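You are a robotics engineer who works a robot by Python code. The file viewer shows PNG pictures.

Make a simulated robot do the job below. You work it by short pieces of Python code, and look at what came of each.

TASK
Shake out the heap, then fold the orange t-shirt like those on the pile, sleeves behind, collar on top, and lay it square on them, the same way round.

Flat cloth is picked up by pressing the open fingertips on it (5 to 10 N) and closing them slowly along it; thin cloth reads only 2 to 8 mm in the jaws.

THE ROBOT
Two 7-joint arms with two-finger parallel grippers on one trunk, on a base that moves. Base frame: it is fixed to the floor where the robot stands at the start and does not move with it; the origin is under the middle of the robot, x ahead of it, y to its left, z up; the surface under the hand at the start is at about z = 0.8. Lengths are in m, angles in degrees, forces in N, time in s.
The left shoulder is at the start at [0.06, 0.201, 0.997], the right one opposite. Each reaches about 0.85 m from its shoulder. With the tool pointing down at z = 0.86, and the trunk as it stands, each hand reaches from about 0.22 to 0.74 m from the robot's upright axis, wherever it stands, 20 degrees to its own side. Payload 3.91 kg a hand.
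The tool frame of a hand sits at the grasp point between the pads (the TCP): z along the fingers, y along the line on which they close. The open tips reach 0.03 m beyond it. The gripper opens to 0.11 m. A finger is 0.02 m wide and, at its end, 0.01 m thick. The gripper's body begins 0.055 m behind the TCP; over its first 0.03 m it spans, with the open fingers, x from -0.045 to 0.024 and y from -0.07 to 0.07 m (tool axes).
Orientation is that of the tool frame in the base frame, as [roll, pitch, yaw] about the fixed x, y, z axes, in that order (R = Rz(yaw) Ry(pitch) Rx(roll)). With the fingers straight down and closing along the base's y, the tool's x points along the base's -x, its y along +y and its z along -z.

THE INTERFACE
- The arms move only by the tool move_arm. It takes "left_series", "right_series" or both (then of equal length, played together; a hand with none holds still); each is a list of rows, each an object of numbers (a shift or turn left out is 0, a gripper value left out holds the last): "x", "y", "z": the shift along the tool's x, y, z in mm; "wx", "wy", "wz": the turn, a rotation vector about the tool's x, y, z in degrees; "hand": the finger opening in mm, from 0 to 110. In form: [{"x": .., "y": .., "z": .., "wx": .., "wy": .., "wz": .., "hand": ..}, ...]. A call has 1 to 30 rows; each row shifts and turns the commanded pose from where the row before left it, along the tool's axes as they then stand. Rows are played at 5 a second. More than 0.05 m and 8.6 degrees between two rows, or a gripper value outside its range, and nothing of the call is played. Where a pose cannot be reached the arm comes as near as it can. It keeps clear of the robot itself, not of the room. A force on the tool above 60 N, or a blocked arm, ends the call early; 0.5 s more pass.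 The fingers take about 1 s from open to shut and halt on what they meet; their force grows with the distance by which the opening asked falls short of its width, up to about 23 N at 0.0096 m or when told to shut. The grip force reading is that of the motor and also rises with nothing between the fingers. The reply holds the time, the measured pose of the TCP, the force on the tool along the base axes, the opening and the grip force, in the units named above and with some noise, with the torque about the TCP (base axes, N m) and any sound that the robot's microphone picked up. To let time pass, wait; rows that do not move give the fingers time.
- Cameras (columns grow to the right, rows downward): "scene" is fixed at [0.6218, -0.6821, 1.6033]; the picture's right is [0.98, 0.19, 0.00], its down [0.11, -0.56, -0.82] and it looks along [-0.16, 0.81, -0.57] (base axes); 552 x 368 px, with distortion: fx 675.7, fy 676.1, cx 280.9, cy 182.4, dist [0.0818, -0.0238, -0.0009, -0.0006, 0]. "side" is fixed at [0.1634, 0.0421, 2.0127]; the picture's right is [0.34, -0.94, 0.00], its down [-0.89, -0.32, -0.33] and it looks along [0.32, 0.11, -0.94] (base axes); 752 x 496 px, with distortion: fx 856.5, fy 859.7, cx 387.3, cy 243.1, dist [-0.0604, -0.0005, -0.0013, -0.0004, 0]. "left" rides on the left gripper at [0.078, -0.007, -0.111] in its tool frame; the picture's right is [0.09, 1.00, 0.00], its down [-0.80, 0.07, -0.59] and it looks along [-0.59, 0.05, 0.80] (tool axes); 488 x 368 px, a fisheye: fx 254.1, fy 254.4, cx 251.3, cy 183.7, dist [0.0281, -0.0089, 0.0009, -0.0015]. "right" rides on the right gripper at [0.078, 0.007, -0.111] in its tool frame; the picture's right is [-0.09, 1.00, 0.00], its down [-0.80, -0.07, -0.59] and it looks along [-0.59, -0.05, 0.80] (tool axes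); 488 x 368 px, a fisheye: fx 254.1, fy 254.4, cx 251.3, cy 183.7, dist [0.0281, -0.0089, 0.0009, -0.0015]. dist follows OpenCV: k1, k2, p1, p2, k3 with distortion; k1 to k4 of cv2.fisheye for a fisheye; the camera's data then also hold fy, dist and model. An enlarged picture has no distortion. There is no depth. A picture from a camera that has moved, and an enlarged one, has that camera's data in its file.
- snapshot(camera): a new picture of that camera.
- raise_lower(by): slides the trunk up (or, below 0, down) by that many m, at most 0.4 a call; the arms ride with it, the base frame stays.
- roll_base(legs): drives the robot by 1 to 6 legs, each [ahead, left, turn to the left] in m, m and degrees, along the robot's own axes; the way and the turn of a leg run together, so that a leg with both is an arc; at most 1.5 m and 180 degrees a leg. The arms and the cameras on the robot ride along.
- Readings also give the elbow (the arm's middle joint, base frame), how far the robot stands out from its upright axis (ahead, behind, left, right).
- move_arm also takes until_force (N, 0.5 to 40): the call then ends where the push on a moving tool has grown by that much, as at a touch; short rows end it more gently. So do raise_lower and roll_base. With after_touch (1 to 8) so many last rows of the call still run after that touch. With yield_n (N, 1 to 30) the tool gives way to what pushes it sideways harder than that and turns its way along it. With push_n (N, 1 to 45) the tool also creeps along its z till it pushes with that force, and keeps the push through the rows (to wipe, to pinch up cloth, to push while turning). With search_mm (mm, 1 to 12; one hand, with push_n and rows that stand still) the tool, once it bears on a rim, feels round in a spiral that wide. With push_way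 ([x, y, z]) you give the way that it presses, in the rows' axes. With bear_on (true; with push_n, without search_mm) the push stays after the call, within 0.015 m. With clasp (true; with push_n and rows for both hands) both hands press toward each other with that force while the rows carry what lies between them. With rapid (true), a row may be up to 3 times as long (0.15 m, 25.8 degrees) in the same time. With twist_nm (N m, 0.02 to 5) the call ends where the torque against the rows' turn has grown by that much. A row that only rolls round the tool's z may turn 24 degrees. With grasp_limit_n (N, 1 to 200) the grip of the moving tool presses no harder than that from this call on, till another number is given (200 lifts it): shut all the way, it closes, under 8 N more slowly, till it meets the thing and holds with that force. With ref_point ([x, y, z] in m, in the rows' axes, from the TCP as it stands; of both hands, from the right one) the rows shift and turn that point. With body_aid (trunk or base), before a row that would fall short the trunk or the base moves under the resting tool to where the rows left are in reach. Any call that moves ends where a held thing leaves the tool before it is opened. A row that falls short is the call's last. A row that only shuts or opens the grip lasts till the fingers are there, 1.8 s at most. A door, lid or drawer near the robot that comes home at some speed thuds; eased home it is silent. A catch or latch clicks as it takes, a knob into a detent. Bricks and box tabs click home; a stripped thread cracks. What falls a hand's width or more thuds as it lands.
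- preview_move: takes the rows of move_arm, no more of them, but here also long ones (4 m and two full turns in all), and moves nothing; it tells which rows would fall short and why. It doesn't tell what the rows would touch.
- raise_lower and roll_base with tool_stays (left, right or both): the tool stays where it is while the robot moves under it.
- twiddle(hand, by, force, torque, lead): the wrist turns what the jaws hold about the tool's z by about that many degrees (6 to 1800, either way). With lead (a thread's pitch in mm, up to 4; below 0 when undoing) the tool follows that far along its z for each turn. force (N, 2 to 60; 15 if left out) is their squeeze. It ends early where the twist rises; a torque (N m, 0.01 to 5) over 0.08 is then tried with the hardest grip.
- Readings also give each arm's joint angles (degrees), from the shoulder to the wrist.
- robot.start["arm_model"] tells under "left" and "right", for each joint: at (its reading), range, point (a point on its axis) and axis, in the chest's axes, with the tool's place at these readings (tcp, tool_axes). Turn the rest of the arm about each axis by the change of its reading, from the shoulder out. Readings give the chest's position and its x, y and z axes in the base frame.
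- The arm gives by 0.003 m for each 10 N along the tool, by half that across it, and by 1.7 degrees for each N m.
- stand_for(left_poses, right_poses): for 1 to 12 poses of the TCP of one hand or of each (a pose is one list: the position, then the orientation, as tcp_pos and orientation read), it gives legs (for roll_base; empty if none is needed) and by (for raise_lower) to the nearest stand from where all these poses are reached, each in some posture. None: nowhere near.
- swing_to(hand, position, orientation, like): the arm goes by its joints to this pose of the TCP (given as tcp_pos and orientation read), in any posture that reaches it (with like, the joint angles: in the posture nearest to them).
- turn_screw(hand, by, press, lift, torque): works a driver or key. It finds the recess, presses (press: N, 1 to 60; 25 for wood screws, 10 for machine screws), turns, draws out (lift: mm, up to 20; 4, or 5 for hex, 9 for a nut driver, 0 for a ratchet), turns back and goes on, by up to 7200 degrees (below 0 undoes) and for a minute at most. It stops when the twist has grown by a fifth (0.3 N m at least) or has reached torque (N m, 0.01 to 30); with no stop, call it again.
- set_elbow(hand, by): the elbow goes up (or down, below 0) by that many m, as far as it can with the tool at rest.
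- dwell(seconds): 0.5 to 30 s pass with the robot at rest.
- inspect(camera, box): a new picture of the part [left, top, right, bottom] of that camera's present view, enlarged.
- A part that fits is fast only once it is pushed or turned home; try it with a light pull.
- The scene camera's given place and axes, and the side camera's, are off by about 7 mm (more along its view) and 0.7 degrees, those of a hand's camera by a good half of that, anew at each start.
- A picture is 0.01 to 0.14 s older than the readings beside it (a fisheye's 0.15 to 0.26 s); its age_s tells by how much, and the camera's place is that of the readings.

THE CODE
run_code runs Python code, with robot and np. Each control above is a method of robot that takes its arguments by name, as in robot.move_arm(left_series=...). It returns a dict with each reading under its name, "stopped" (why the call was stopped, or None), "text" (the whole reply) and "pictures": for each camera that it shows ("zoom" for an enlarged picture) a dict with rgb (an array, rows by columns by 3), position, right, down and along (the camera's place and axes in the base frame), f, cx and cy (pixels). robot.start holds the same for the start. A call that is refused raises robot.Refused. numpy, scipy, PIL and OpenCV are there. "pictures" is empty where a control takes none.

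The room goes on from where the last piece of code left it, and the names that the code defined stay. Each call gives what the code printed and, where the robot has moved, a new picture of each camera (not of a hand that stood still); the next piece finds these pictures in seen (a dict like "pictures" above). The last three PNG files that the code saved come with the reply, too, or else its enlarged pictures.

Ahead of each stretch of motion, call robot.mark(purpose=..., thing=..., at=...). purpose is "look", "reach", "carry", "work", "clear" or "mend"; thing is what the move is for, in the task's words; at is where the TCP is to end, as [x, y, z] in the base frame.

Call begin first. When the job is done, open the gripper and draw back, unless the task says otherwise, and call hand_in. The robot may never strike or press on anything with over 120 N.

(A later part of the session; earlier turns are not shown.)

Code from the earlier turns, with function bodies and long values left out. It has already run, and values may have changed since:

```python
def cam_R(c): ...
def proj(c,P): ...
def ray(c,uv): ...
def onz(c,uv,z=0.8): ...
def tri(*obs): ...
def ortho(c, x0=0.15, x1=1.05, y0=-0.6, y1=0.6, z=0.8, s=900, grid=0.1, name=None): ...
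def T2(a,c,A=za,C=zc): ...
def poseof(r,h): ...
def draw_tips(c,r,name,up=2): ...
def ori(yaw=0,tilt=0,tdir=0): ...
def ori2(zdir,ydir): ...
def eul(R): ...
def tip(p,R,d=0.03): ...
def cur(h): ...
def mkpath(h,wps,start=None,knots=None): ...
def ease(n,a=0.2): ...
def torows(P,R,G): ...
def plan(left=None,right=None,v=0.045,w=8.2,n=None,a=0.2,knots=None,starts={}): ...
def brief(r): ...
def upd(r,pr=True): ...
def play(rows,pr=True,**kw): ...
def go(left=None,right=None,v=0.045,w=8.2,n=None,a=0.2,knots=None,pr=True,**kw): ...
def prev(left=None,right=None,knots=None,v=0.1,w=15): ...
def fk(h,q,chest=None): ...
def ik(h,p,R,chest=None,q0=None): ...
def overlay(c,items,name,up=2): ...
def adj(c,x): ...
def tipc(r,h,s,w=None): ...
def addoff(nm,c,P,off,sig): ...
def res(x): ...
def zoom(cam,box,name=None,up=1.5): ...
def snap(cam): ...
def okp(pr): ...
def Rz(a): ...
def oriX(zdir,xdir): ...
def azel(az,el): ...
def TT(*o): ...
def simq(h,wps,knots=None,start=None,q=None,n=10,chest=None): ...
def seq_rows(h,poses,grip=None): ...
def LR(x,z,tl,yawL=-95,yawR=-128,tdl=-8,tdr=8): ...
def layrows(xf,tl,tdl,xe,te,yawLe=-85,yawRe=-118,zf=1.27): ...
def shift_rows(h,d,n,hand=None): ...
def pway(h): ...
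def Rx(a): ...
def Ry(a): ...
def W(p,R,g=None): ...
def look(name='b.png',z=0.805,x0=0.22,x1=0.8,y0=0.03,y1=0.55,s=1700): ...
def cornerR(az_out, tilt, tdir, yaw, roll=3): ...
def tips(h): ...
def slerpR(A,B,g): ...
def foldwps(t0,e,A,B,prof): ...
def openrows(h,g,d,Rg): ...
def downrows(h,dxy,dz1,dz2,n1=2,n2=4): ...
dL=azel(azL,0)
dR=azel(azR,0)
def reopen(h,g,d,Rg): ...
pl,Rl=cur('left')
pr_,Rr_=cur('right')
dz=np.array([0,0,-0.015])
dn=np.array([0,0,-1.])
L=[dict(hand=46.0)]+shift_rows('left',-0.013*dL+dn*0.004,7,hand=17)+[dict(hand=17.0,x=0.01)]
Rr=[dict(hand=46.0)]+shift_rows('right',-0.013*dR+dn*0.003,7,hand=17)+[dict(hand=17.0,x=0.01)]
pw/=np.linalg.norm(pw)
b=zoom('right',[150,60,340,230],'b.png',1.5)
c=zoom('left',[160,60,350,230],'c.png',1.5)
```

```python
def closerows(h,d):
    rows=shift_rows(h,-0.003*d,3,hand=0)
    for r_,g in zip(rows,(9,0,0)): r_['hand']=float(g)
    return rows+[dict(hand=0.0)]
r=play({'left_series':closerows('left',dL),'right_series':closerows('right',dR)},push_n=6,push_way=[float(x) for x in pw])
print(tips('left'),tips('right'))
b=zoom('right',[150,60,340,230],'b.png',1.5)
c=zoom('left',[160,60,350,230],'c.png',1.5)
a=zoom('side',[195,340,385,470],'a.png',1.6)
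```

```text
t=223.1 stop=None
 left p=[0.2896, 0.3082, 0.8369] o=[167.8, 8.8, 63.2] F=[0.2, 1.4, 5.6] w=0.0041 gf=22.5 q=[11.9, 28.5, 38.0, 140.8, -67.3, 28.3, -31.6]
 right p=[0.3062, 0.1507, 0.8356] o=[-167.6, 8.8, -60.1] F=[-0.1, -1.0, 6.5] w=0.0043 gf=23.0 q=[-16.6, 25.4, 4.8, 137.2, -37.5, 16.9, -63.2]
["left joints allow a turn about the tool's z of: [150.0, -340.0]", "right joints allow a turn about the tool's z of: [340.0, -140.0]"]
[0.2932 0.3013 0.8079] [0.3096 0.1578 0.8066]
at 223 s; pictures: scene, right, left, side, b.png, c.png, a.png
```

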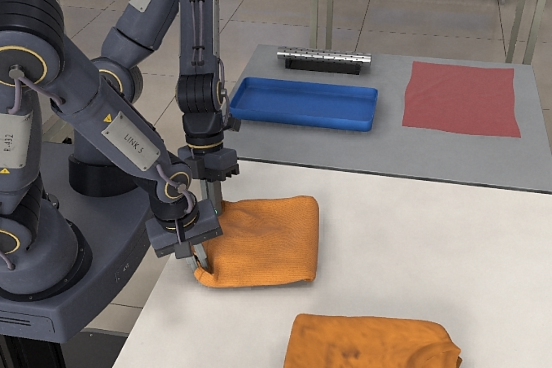

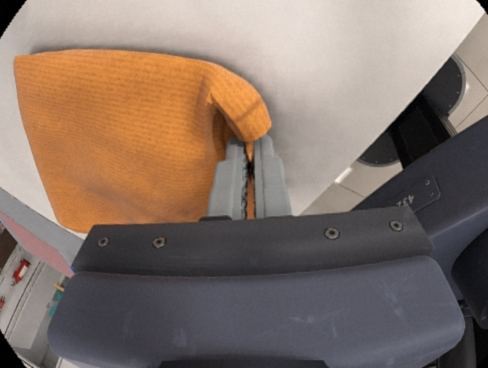

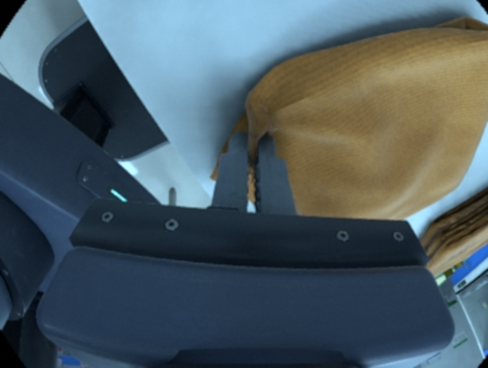

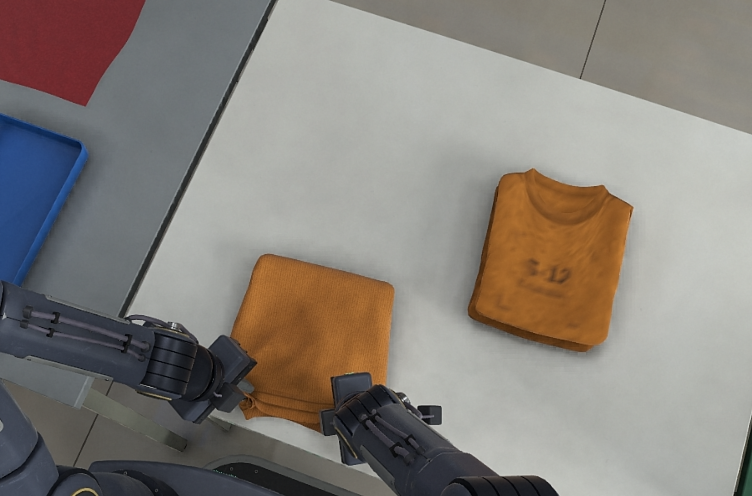

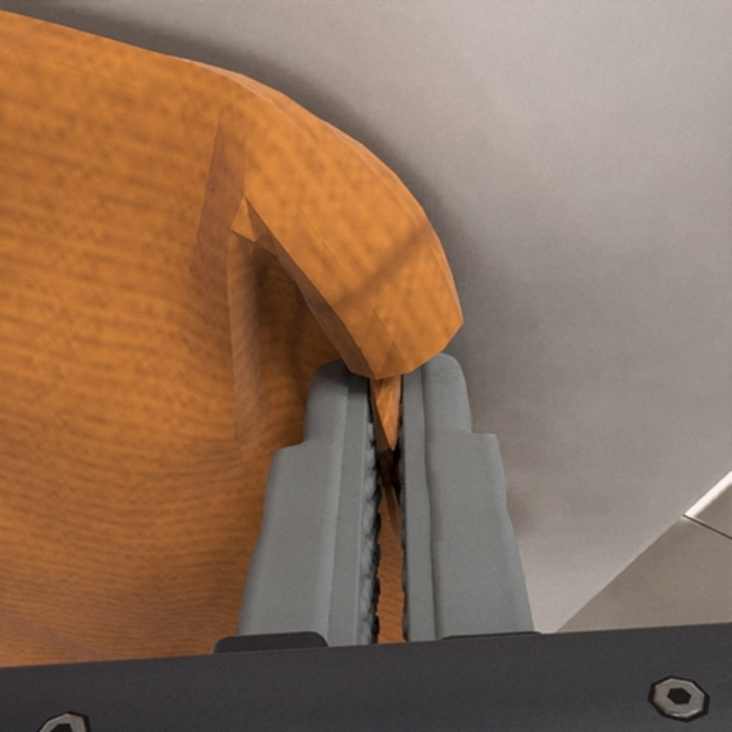

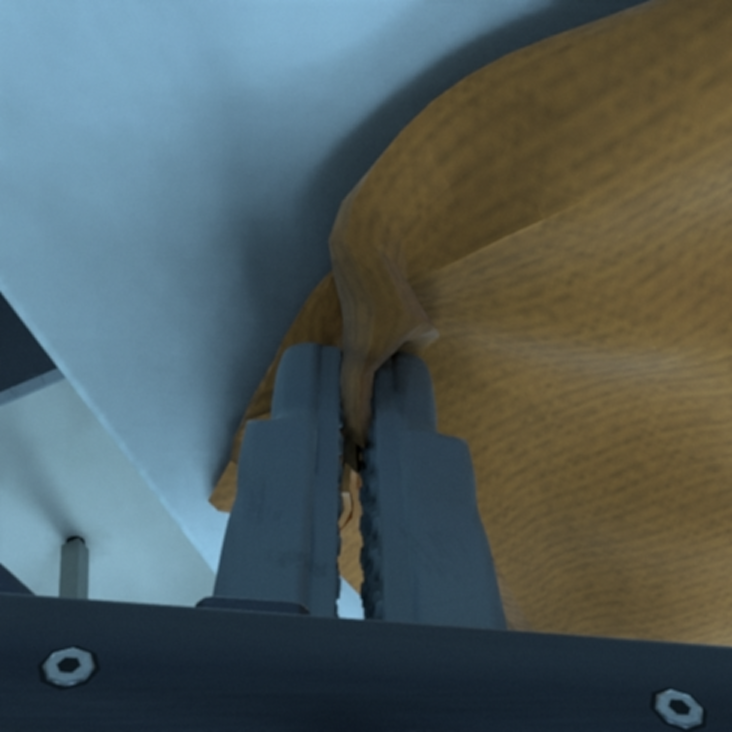

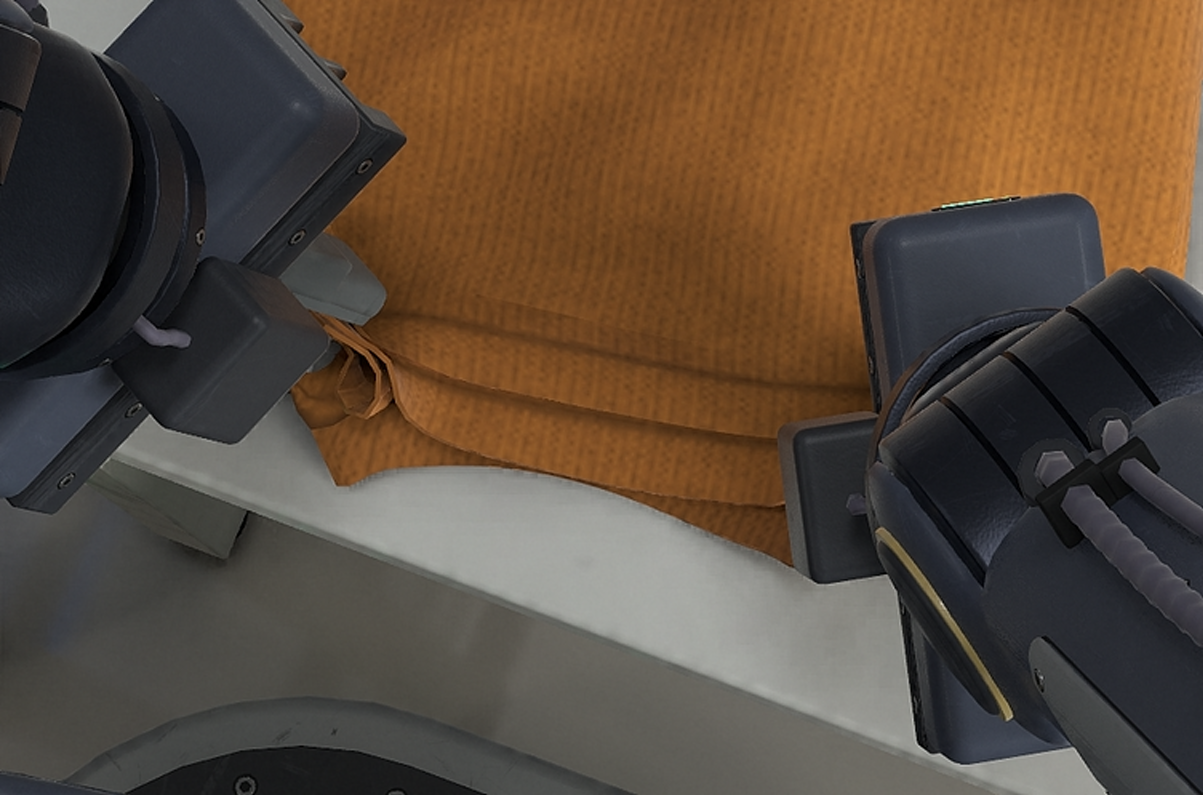

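```python
for uv in [(330,275),(300,312),(278,352),(255,400),(238,440),(232,465),(210,500)]:
    print(uv,onz(c,(np.array(uv)+.5)/1.5-.5,0.805).round(4))
c2=zoom('left',[195,115,275,200],'c.png',1.3)
b=zoom('right',[215,100,305,200],'b.png',1.3)
a=zoom('scene',[170,235,235,295],'a.png',1.6)
```

```text
(330, 275) [0.2994 0.3268 0.805 ]
(300, 312) [0.2923 0.3226 0.805 ]
(278, 352) [0.2857 0.3169 0.805 ]
(255, 400) [0.2778 0.3092 0.805 ]
(238, 440) [0.271  0.3021 0.805 ]
(232, 465) [0.2673 0.2969 0.805 ]
(210, 500) [0.2594 0.2906 0.805 ]
at 223 s; pictures: c.png, b.png, a.png
```

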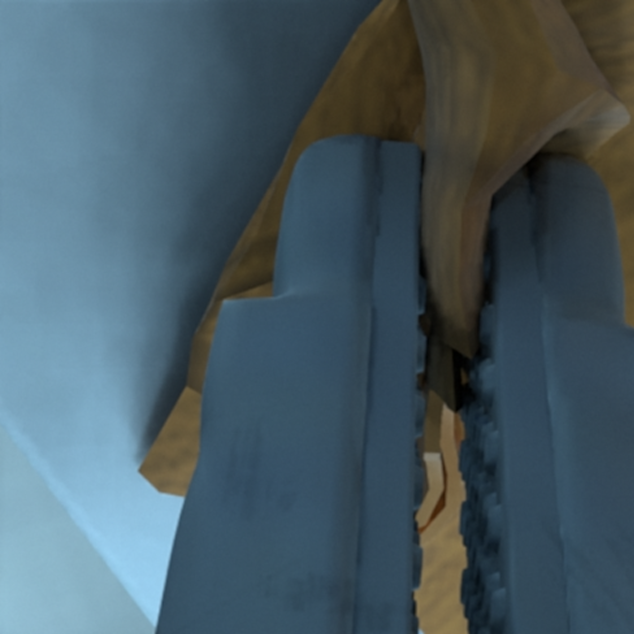

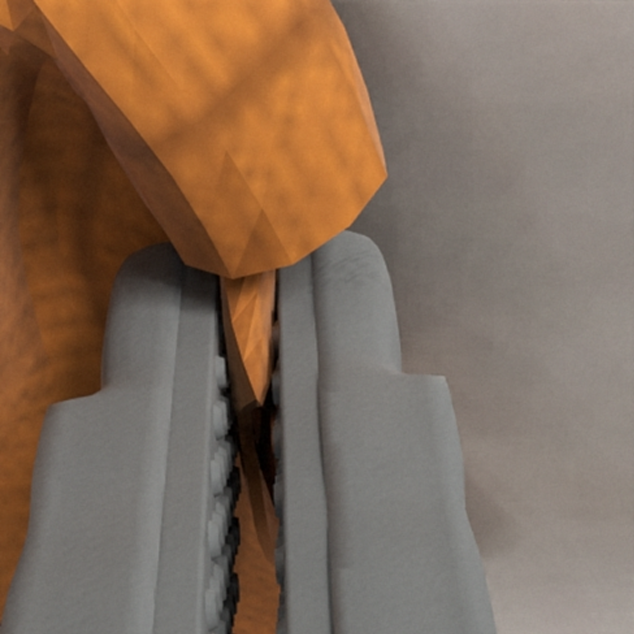

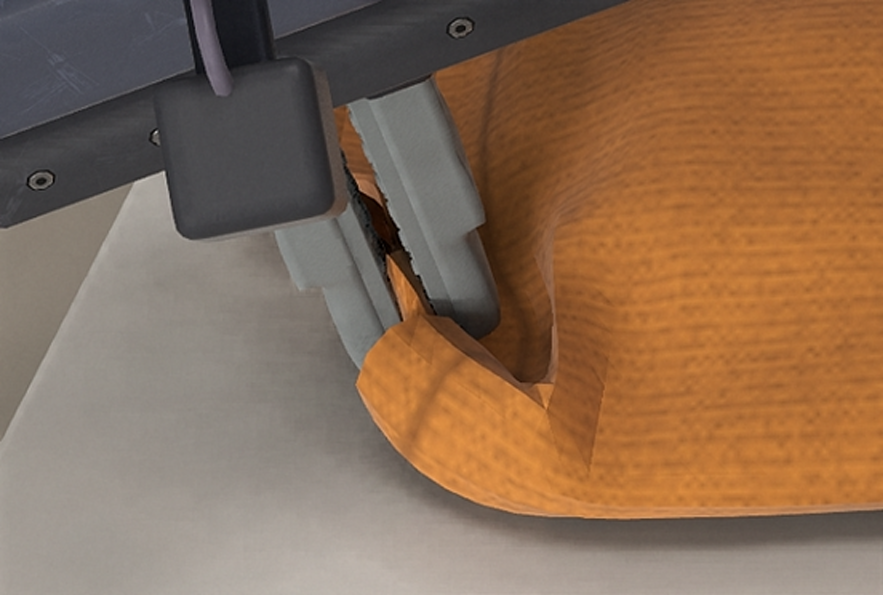

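```python
azL=142; dL=azel(azL,0); gL=np.array([0.313,0.294,0.0])
def RLg(roll,lean=8): return cornerR(azL,lean,azL+90,azL-270,roll)
t0=tips('left'); A=cur('left')[1]; d0=azel(155,0); pad0=t0-d0*0.002
st=[(0.817,0.004,12,0,0.1),(0.824,0.008,24,0,0.25),(0.828,0.018,36,0.1,0.45),(0.831,0.030,48,0.35,0.65),(0.832,0.042,60,0.65,0.85),(0.831,0.054,62,0.9,1),(0.827,0.062,62,1,1),(0.822,0.062,62,1,1)]
poses=[]
for z,gap,hd,f,t in st:
    R=slerpR(A,RLg(9),t); d=azel(155+(azL-155)*t,0); p=pad0+(gL-pad0)*f+d*gap/2*0.985; p[2]=z; poses.append((tip(p,R),R))
rows=seq_rows('left',poses)
for r_,s_ in zip(rows,st): r_['hand']=float(s_[2])
Rf=RLg(17); pf=gL+dL*0.003; pf[2]=0.807; pd=gL+dL*0.031; pd[2]=0.807
chk=seq_rows('left',poses+[(tip(pd,RLg(9)),RLg(9)),(tip(pf,Rf),Rf)])
pr=robot.preview_move(left_series=chk); print(pr['text'])
if okp(pr):
    robot.mark(purpose='mend',thing='left shoulder corner of the orange t-shirt, deeper grip',at=[0.308,0.302,0.836])
    play({'left_series':rows})
    print(tips('left'),tips('right'))
    raw=look('a.png',z=0.805,x0=0.23,x1=0.40,y0=0.09,y1=0.38,s=4000)
    c=zoom('left',[150,50,370,240],None)
    pl,Rl=cur('left'); overlay(c,[(pl+np.array([0,0,-0.014]),Rl,0.062,(255,0,0))],'c.png',1.5)
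```

```text
every row is in reach
t=225.4 stop=None
 left p=[0.2874, 0.3194, 0.8496] o=[170.8, 7.9, 50.6] F=[0.3, 0.3, -0.8] w=0.0632 gf=0.1 q=[21.1, 28.1, 47.4, 138.0, -54.1, 36.4, -58.0]
 right p=[0.3063, 0.1507, 0.8355] o=[-167.6, 8.8, -60.1] F=[-0.2, -1.2, 6.7] w=0.0043 gf=23.2 q=[-16.6, 25.4, 4.8, 137.3, -37.5, 16.9, -63.2]
["left joints allow a turn about the tool's z of: [130.0, -350.0]"]
[0.2885 0.3132 0.8203] [0.3097 0.1578 0.8065]
at 225 s; pictures: scene, left, side, a.png, c.png
```

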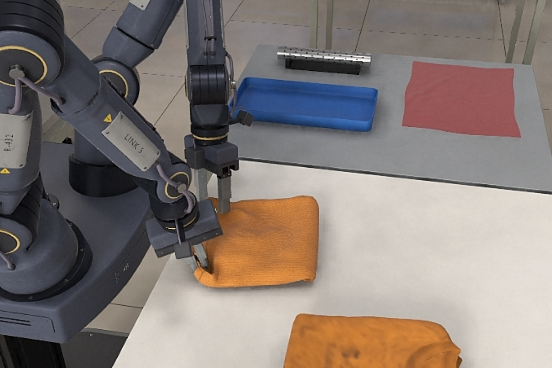

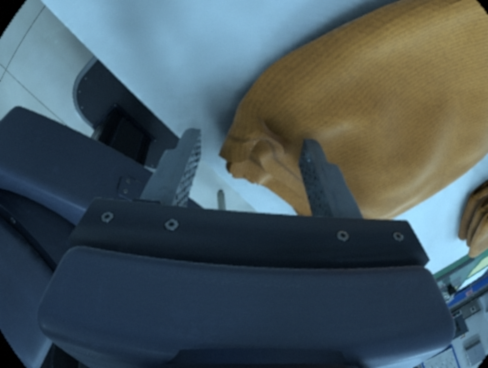

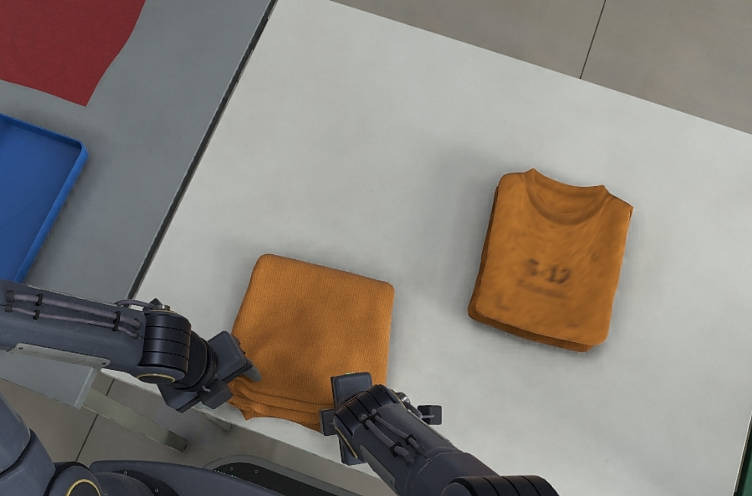

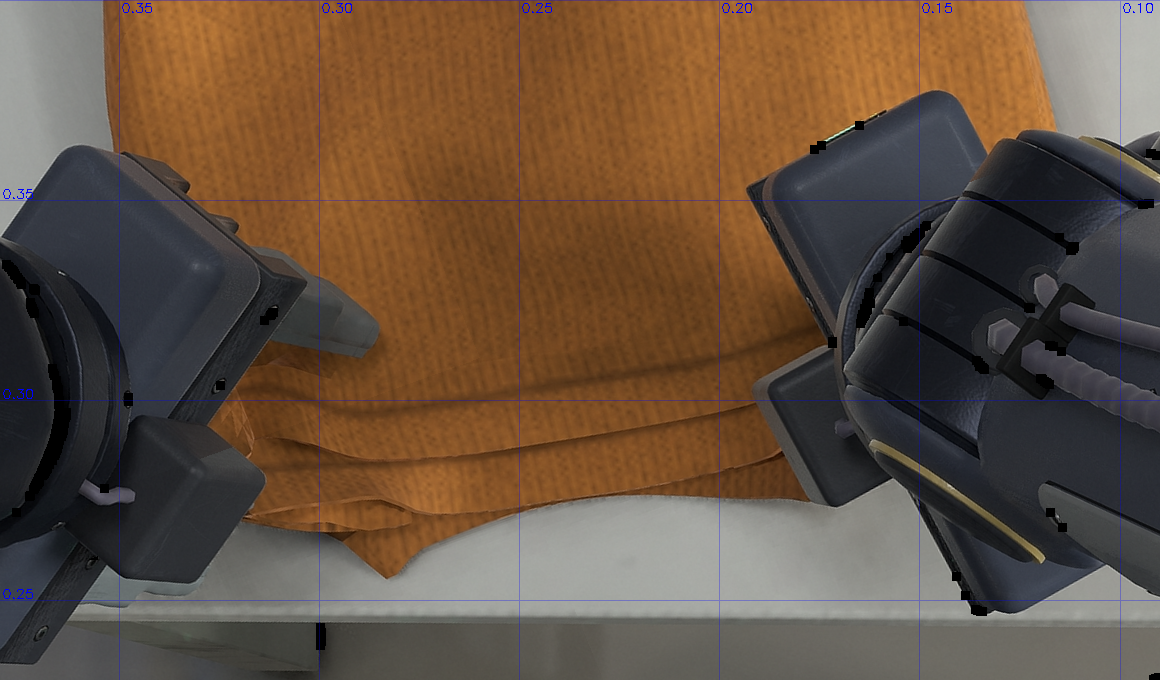

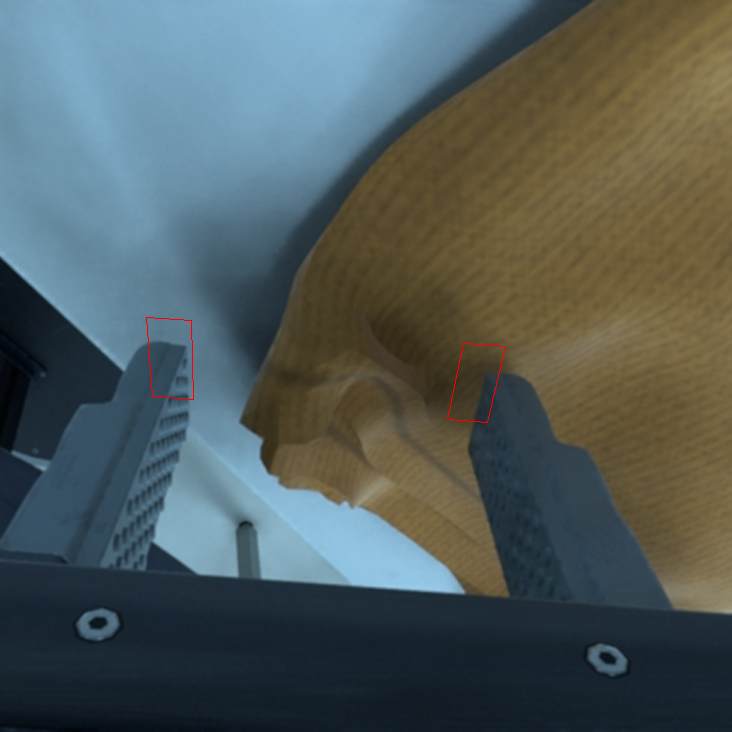

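```python
r=play({'left_series':downrows('left',(0.0,0.0),0.004,0.013)},until_force=4)
t0=tips('left'); print(t0)
pad=t0-dL*0.031*0.985
#   gap cmd, gap actual (lags), roll, dz
st=[(62,62,9,0),(56,62,9,-0.0005),(49,56,9,-0.001),(42,49,9.5,-0.0015),(36,42,10,-0.002),(30,36,10.5,-0.0025),(25,30,11.5,-0.003),(20,25,13,-0.0033),(15,20,14.5,-0.0035),(10,15,16,-0.0035),(3,10,17,-0.0035),(0,6,17,-0.0035)]
poses=[]
for g,ga,ro,dz in st:
    R=RLg(ro); p=pad+dL*(ga/2000*0.98+0.002*(62-ga)/56); p[2]=t0[2]+dz; poses.append((tip(p,R),R))
rows=seq_rows('left',poses)
for r_,s_ in zip(rows,st): r_['hand']=float(s_[0])
rows+= [dict(hand=0.0)]
r=play({'left_series':rows},push_n=9,push_way=pway('left'))
print(tips('left'),tips('right'))
c=zoom('left',[160,60,350,230],'c.png',1.5)
a=zoom('side',[195,340,385,470],'a.png',1.6)
```

```text
t=227.2 stop=stopped in row 6 (left hand): the force on the tool changed by as much as was asked; the commanded pose now lies on the row's line, as far along as the tool got
 left p=[0.2871, 0.3191, 0.8379] o=[170.8, 7.9, 50.6] F=[0.3, 0.5, -0.3] w=0.0632 gf=0.0 q=[19.2, 30.0, 44.2, 138.5, -58.3, 34.6, -54.8]
 right p=[0.3064, 0.151, 0.8365] o=[-167.6, 8.9, -60.1] F=[0.0, -0.7, 2.9] w=0.0041 gf=23.1 q=[-16.5, 25.2, 5.1, 137.2, -37.2, 17.1, -63.3]
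["left joints allow a turn about the tool's z of: [130.0, -350.0]", "stopped in row 6 (left hand): the force on the tool changed by as much as was asked; the commanded pose now lies on the row's line, as far along as the tool got"]
[0.2882 0.3129 0.8086]
t=230.8 stop=None
 left p=[0.3038, 0.3059, 0.8351] o=[162.7, 7.3, 49.6] F=[-1.3, 1.0, 8.3] w=0.0079 gf=11.0 q=[15.5, 29.7, 38.4, 139.9, -71.7, 25.0, -44.6]
 right p=[0.3064, 0.1511, 0.8365] o=[-167.6, 8.9, -60.1] F=[0.1, -0.3, 2.9] w=0.0041 gf=23.2 q=[-16.5, 25.3, 5.1, 137.2, -37.3, 17.1, -63.4]
["left joints allow a turn about the tool's z of: [130.0, -360.0]"]
[0.3082 0.2973 0.8067] [0.3097 0.1582 0.8076]
at 231 s; pictures: scene, left, side, c.png, a.png
```

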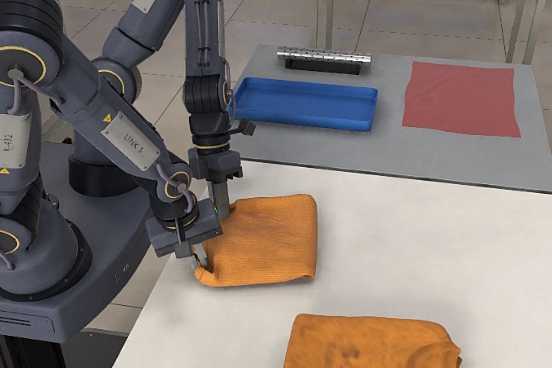

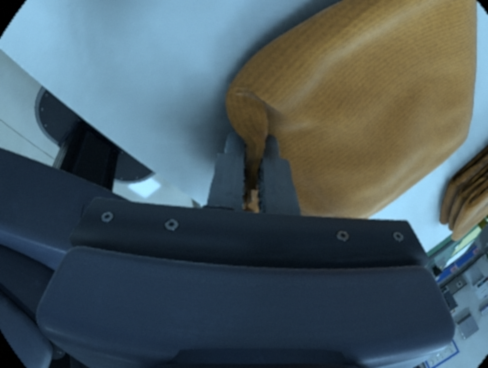

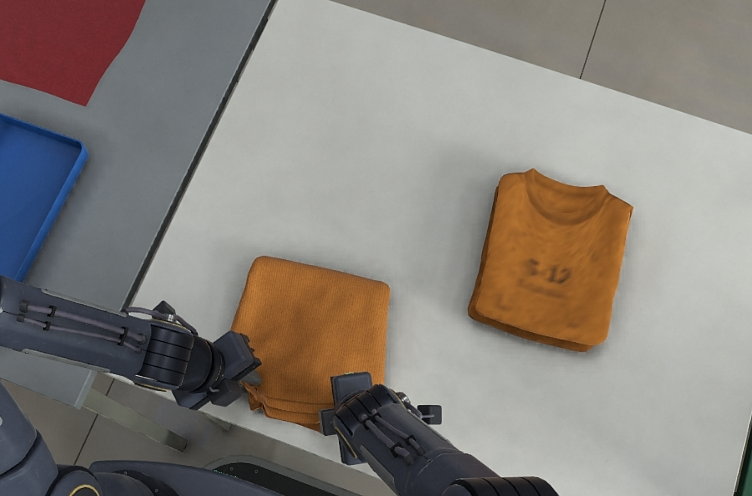

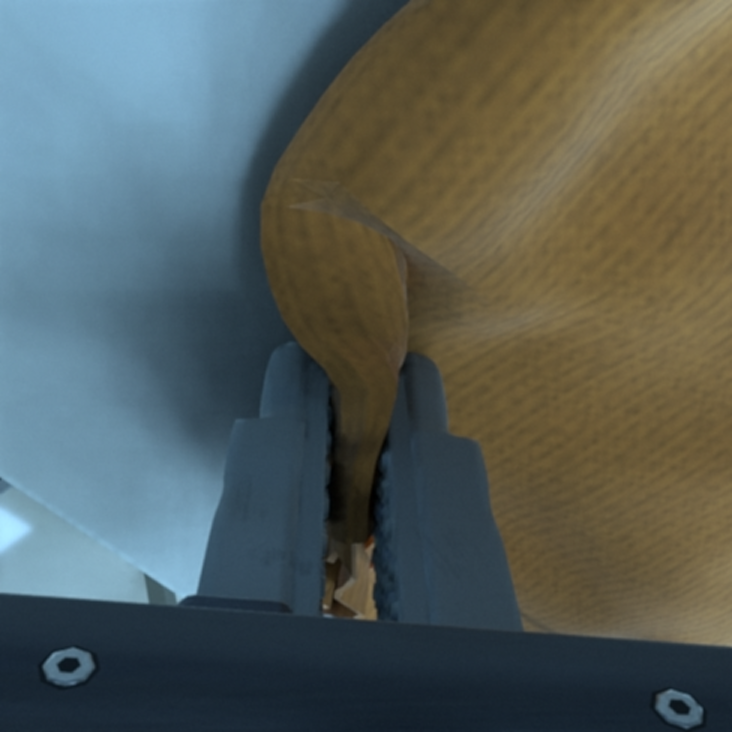

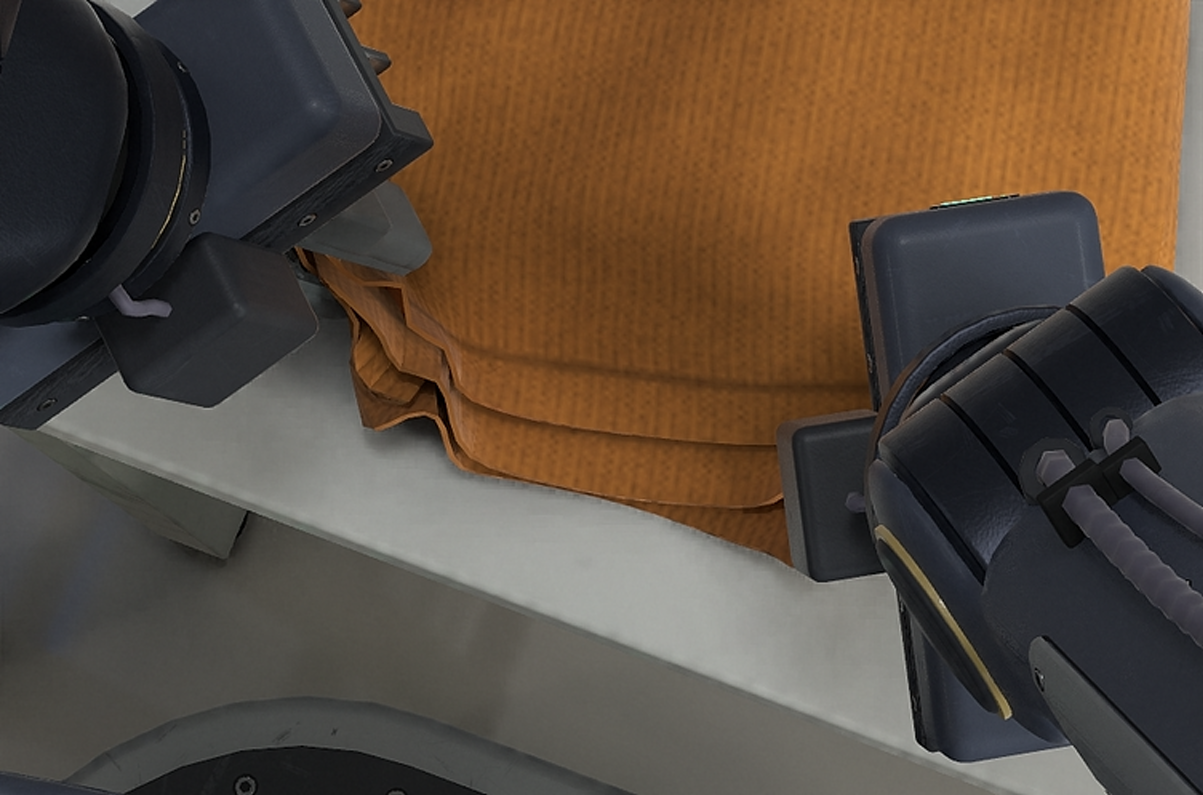

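```python
robot.mark(purpose='carry',thing='the folded orange t-shirt to the pile',at=[0.70,-0.05,0.905])
r=play({'left_series':[dict(hand=0.0)]},pr=False); print(r['left_grip_width'],r['left_grasp_force'])
tL,tR=tips('left'),tips('right'); RL0,RR0=cur('left')[1],cur('right')[1]
RhL=ori(-88,11,-88); RhR=ori(92,11,92)
ax=azel(6.5,0)
def lw(t0,A,B,lst):
    return [W(t0+ax*u+np.array([0,0,h]),slerpR(A,B,g),0) for u,h,g in lst]
l1=[(0.002,0.03,0.08),(0.018,0.08,0.28)]
FL=lw(tL,RL0,RhL,l1); FR=lw(tR,RR0,RhR,l1)
if okp(prev(FL,FR)):
    go(FL,FR,v=0.02)
    a=zoom('scene',[150,170,340,300],'a.png',1.6)
    b=zoom('right',[120,50,340,240],'b.png',1.5)
    c=zoom('left',[150,50,370,240],'c.png',1.5)
```

```text
0.0079 10.9
every row is in reach
t=233.1 stop=None
 left p=[0.3237, 0.3066, 0.9112] o=[167.4, 9.8, 61.3] F=[0.4, 0.1, -0.9] w=0.0070 gf=8.9 q=[25.0, 20.1, 55.4, 130.5, -38.7, 41.1, -60.2]
 right p=[0.3251, 0.1535, 0.9162] o=[-170.7, 10.2, -67.6] F=[0.7, 0.0, -0.4] w=0.0041 gf=22.9 q=[-11.4, 14.3, 15.9, 128.0, -20.1, 38.7, -69.8]
["left joints allow a turn about the tool's z of: [140.0, -260.0]", "right joints allow a turn about the tool's z of: [320.0, -150.0]"]
at 233 s; pictures: scene, right, left, side, a.png, b.png, c.png
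```

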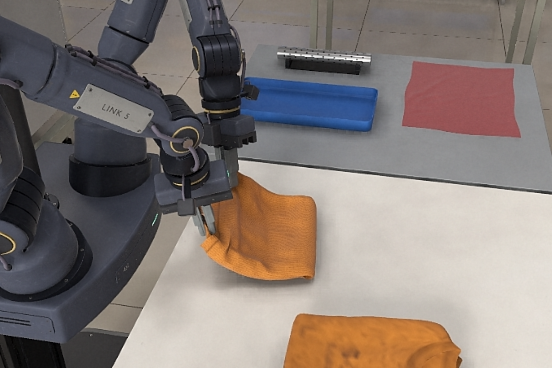

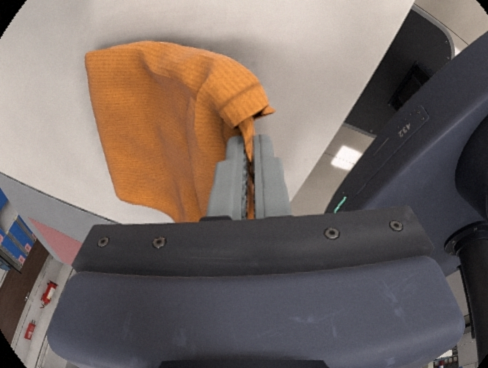

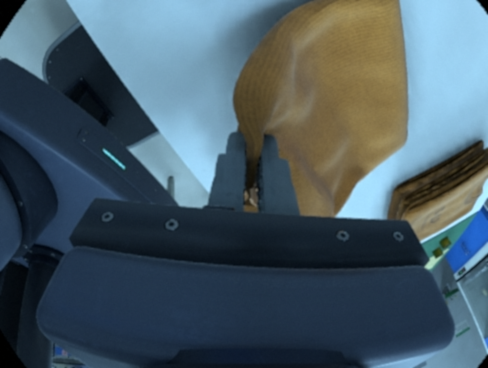

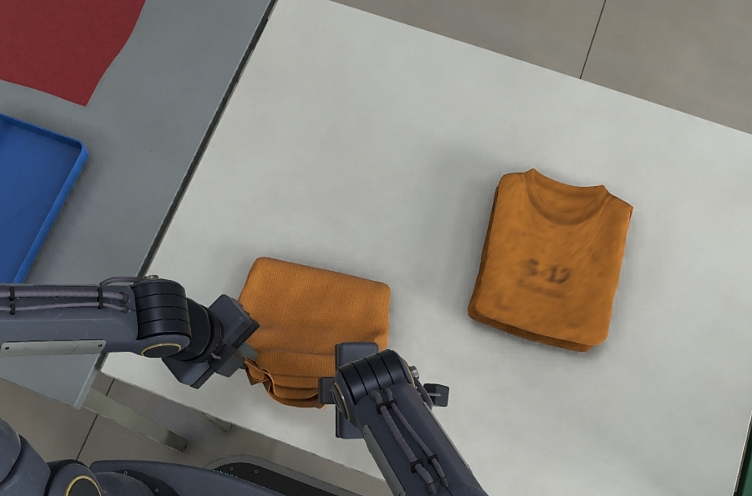

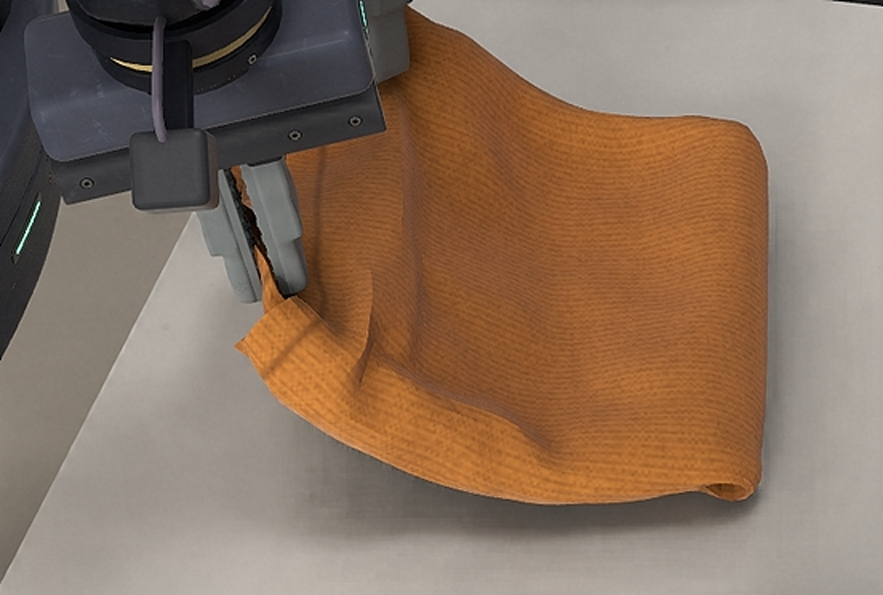

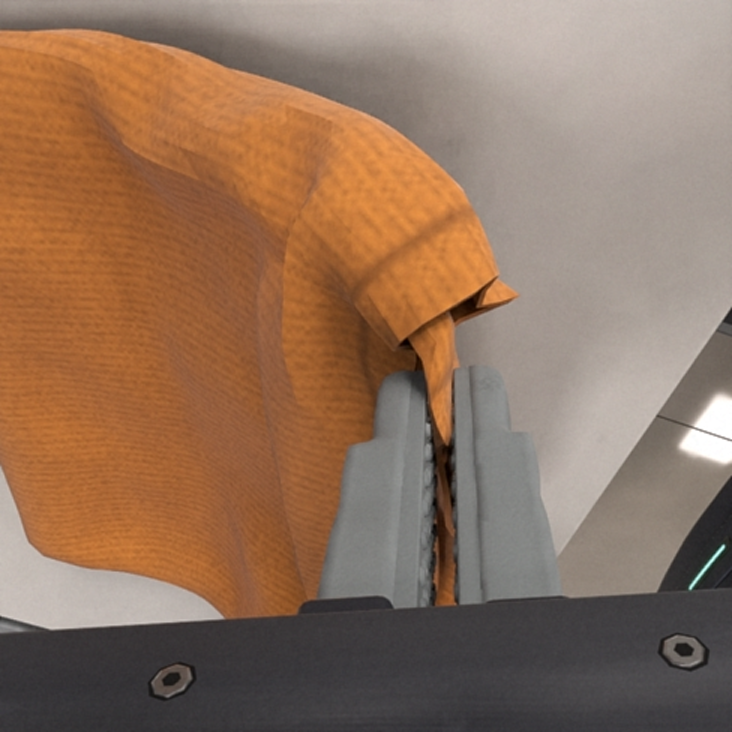

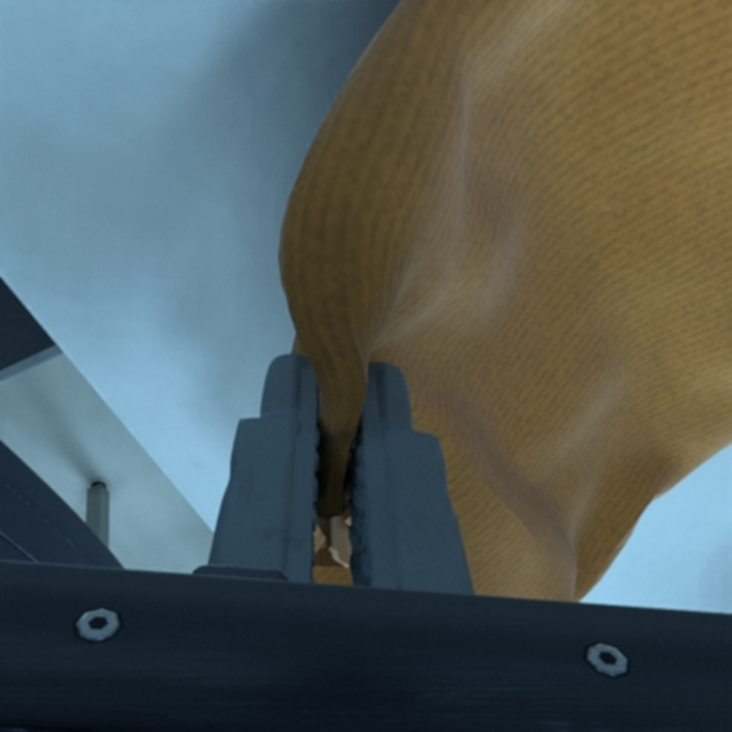

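```python
l2=[(0.055,0.145,0.55),(0.115,0.205,0.85),(0.155,0.26,1.0),(0.16,0.30,1.0)]
FL=lw(tL,RL0,RhL,l2); FR=lw(tR,RR0,RhR,l2)
if okp(prev(FL,FR)):
    simq('left',FL,n=3); simq('right',FR,n=3)
    go(FL,FR,v=0.025)
    print(tips('left'),tips('right'))
    a=zoom('scene',[170,30,400,260],'a.png',1.4)
    b=zoom('right',[100,0,400,240],'b.png',1.3)
    c=zoom('left',[100,0,400,240],'c.png',1.3)
```

```text
every row is in reach
left [0.368  0.3109 0.9902] [ 24.  18.  57. 113. -28.  60. -59.] 0.0
left [0.4338 0.3176 1.0544] [ 16.  25.  52.  91. -28.  78. -51.] 0.0
left [0.467  0.3212 1.1361] [  7.  30.  51.  70. -30.  96. -49.] 0.0
right [0.3718 0.1594 0.9925] [-13.  15.  16. 110. -15.  58. -66.] 0.0
right [0.4365 0.1669 1.0561] [-15.  22.  15.  88. -14.  75. -61.] 0.0
right [0.4689 0.1706 1.137 ] [-19.  28.  15.  66. -14.  92. -59.] 0.0
t=236.5 stop=None
 left p=[0.4674, 0.3219, 1.1363] o=[-179.8, 10.8, 92.0] F=[0.3, 0.1, -1.0] w=0.0068 gf=8.9 q=[6.8, 29.4, 50.8, 69.9, -29.6, 96.1, -48.6]
 right p=[0.4692, 0.1717, 1.1368] o=[179.9, 10.6, -88.4] F=[0.4, -0.1, -0.4] w=0.0041 gf=22.9 q=[-18.8, 27.3, 15.4, 66.7, -14.7, 92.3, -58.6]
["left joints allow a turn about the tool's z of: [140.0, -230.0]", "right joints allow a turn about the tool's z of: [250.0, -120.0]"]
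[0.4675 0.3163 1.1068] [0.469  0.1772 1.1073]
at 239 s; pictures: scene, right, left, side, a.png, b.png, c.png
```

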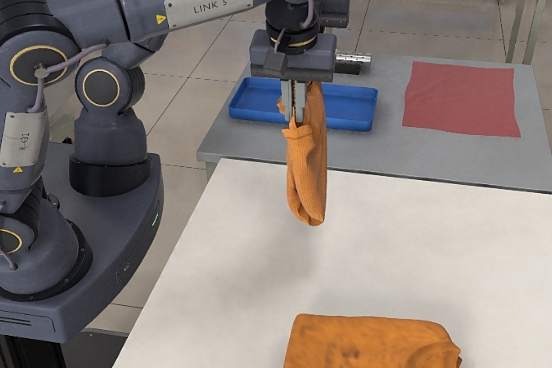

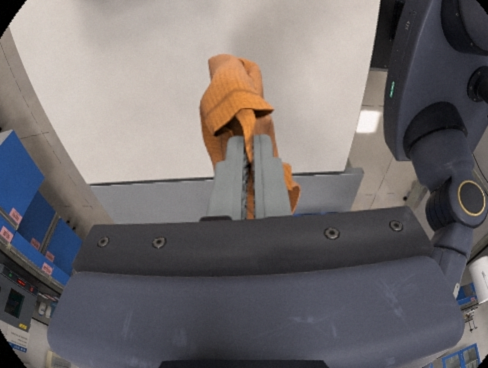

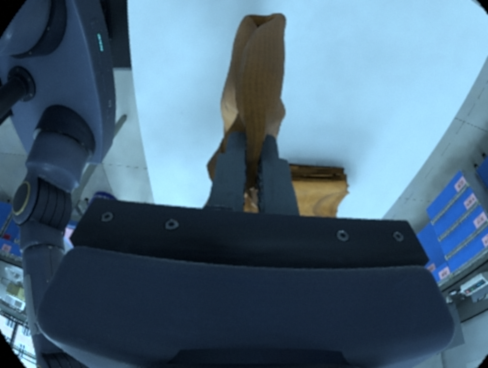

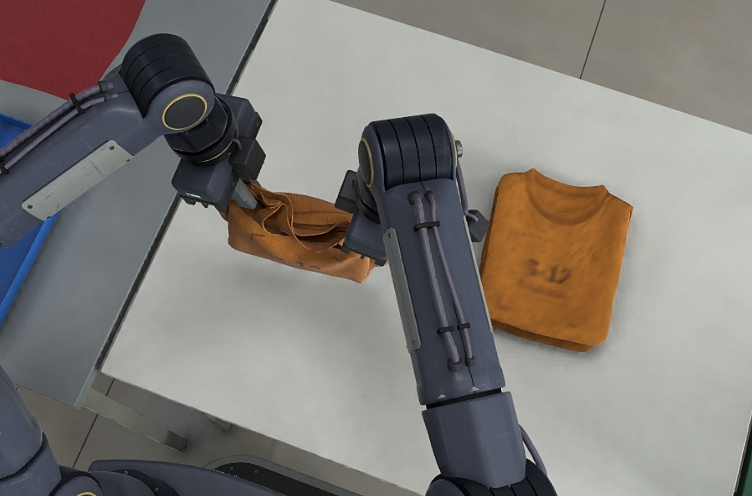

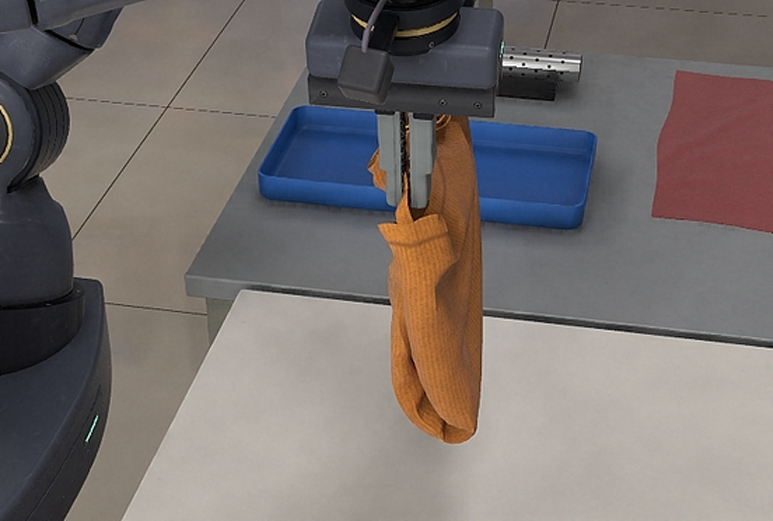

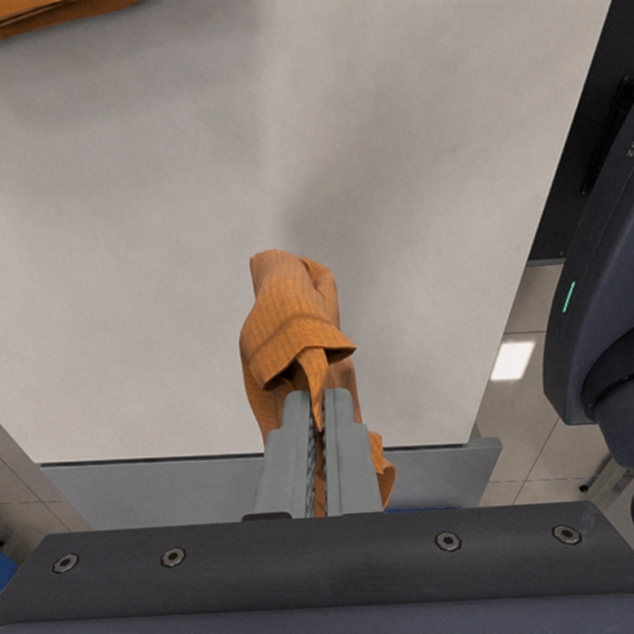

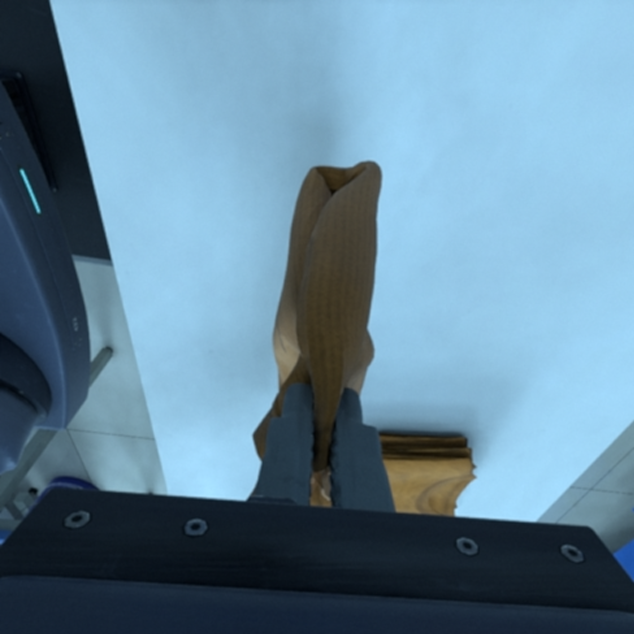

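```python
s1=zoom('side',[210,165,390,300],'s1.png',1.5)
s2=zoom('side',[450,155,650,365],'s2.png',1.5)
sc=zoom('scene',[270,290,480,368],'s3.png',1.5)
```

```text
at 246 s; pictures: s1.png, s2.png, s3.png
```

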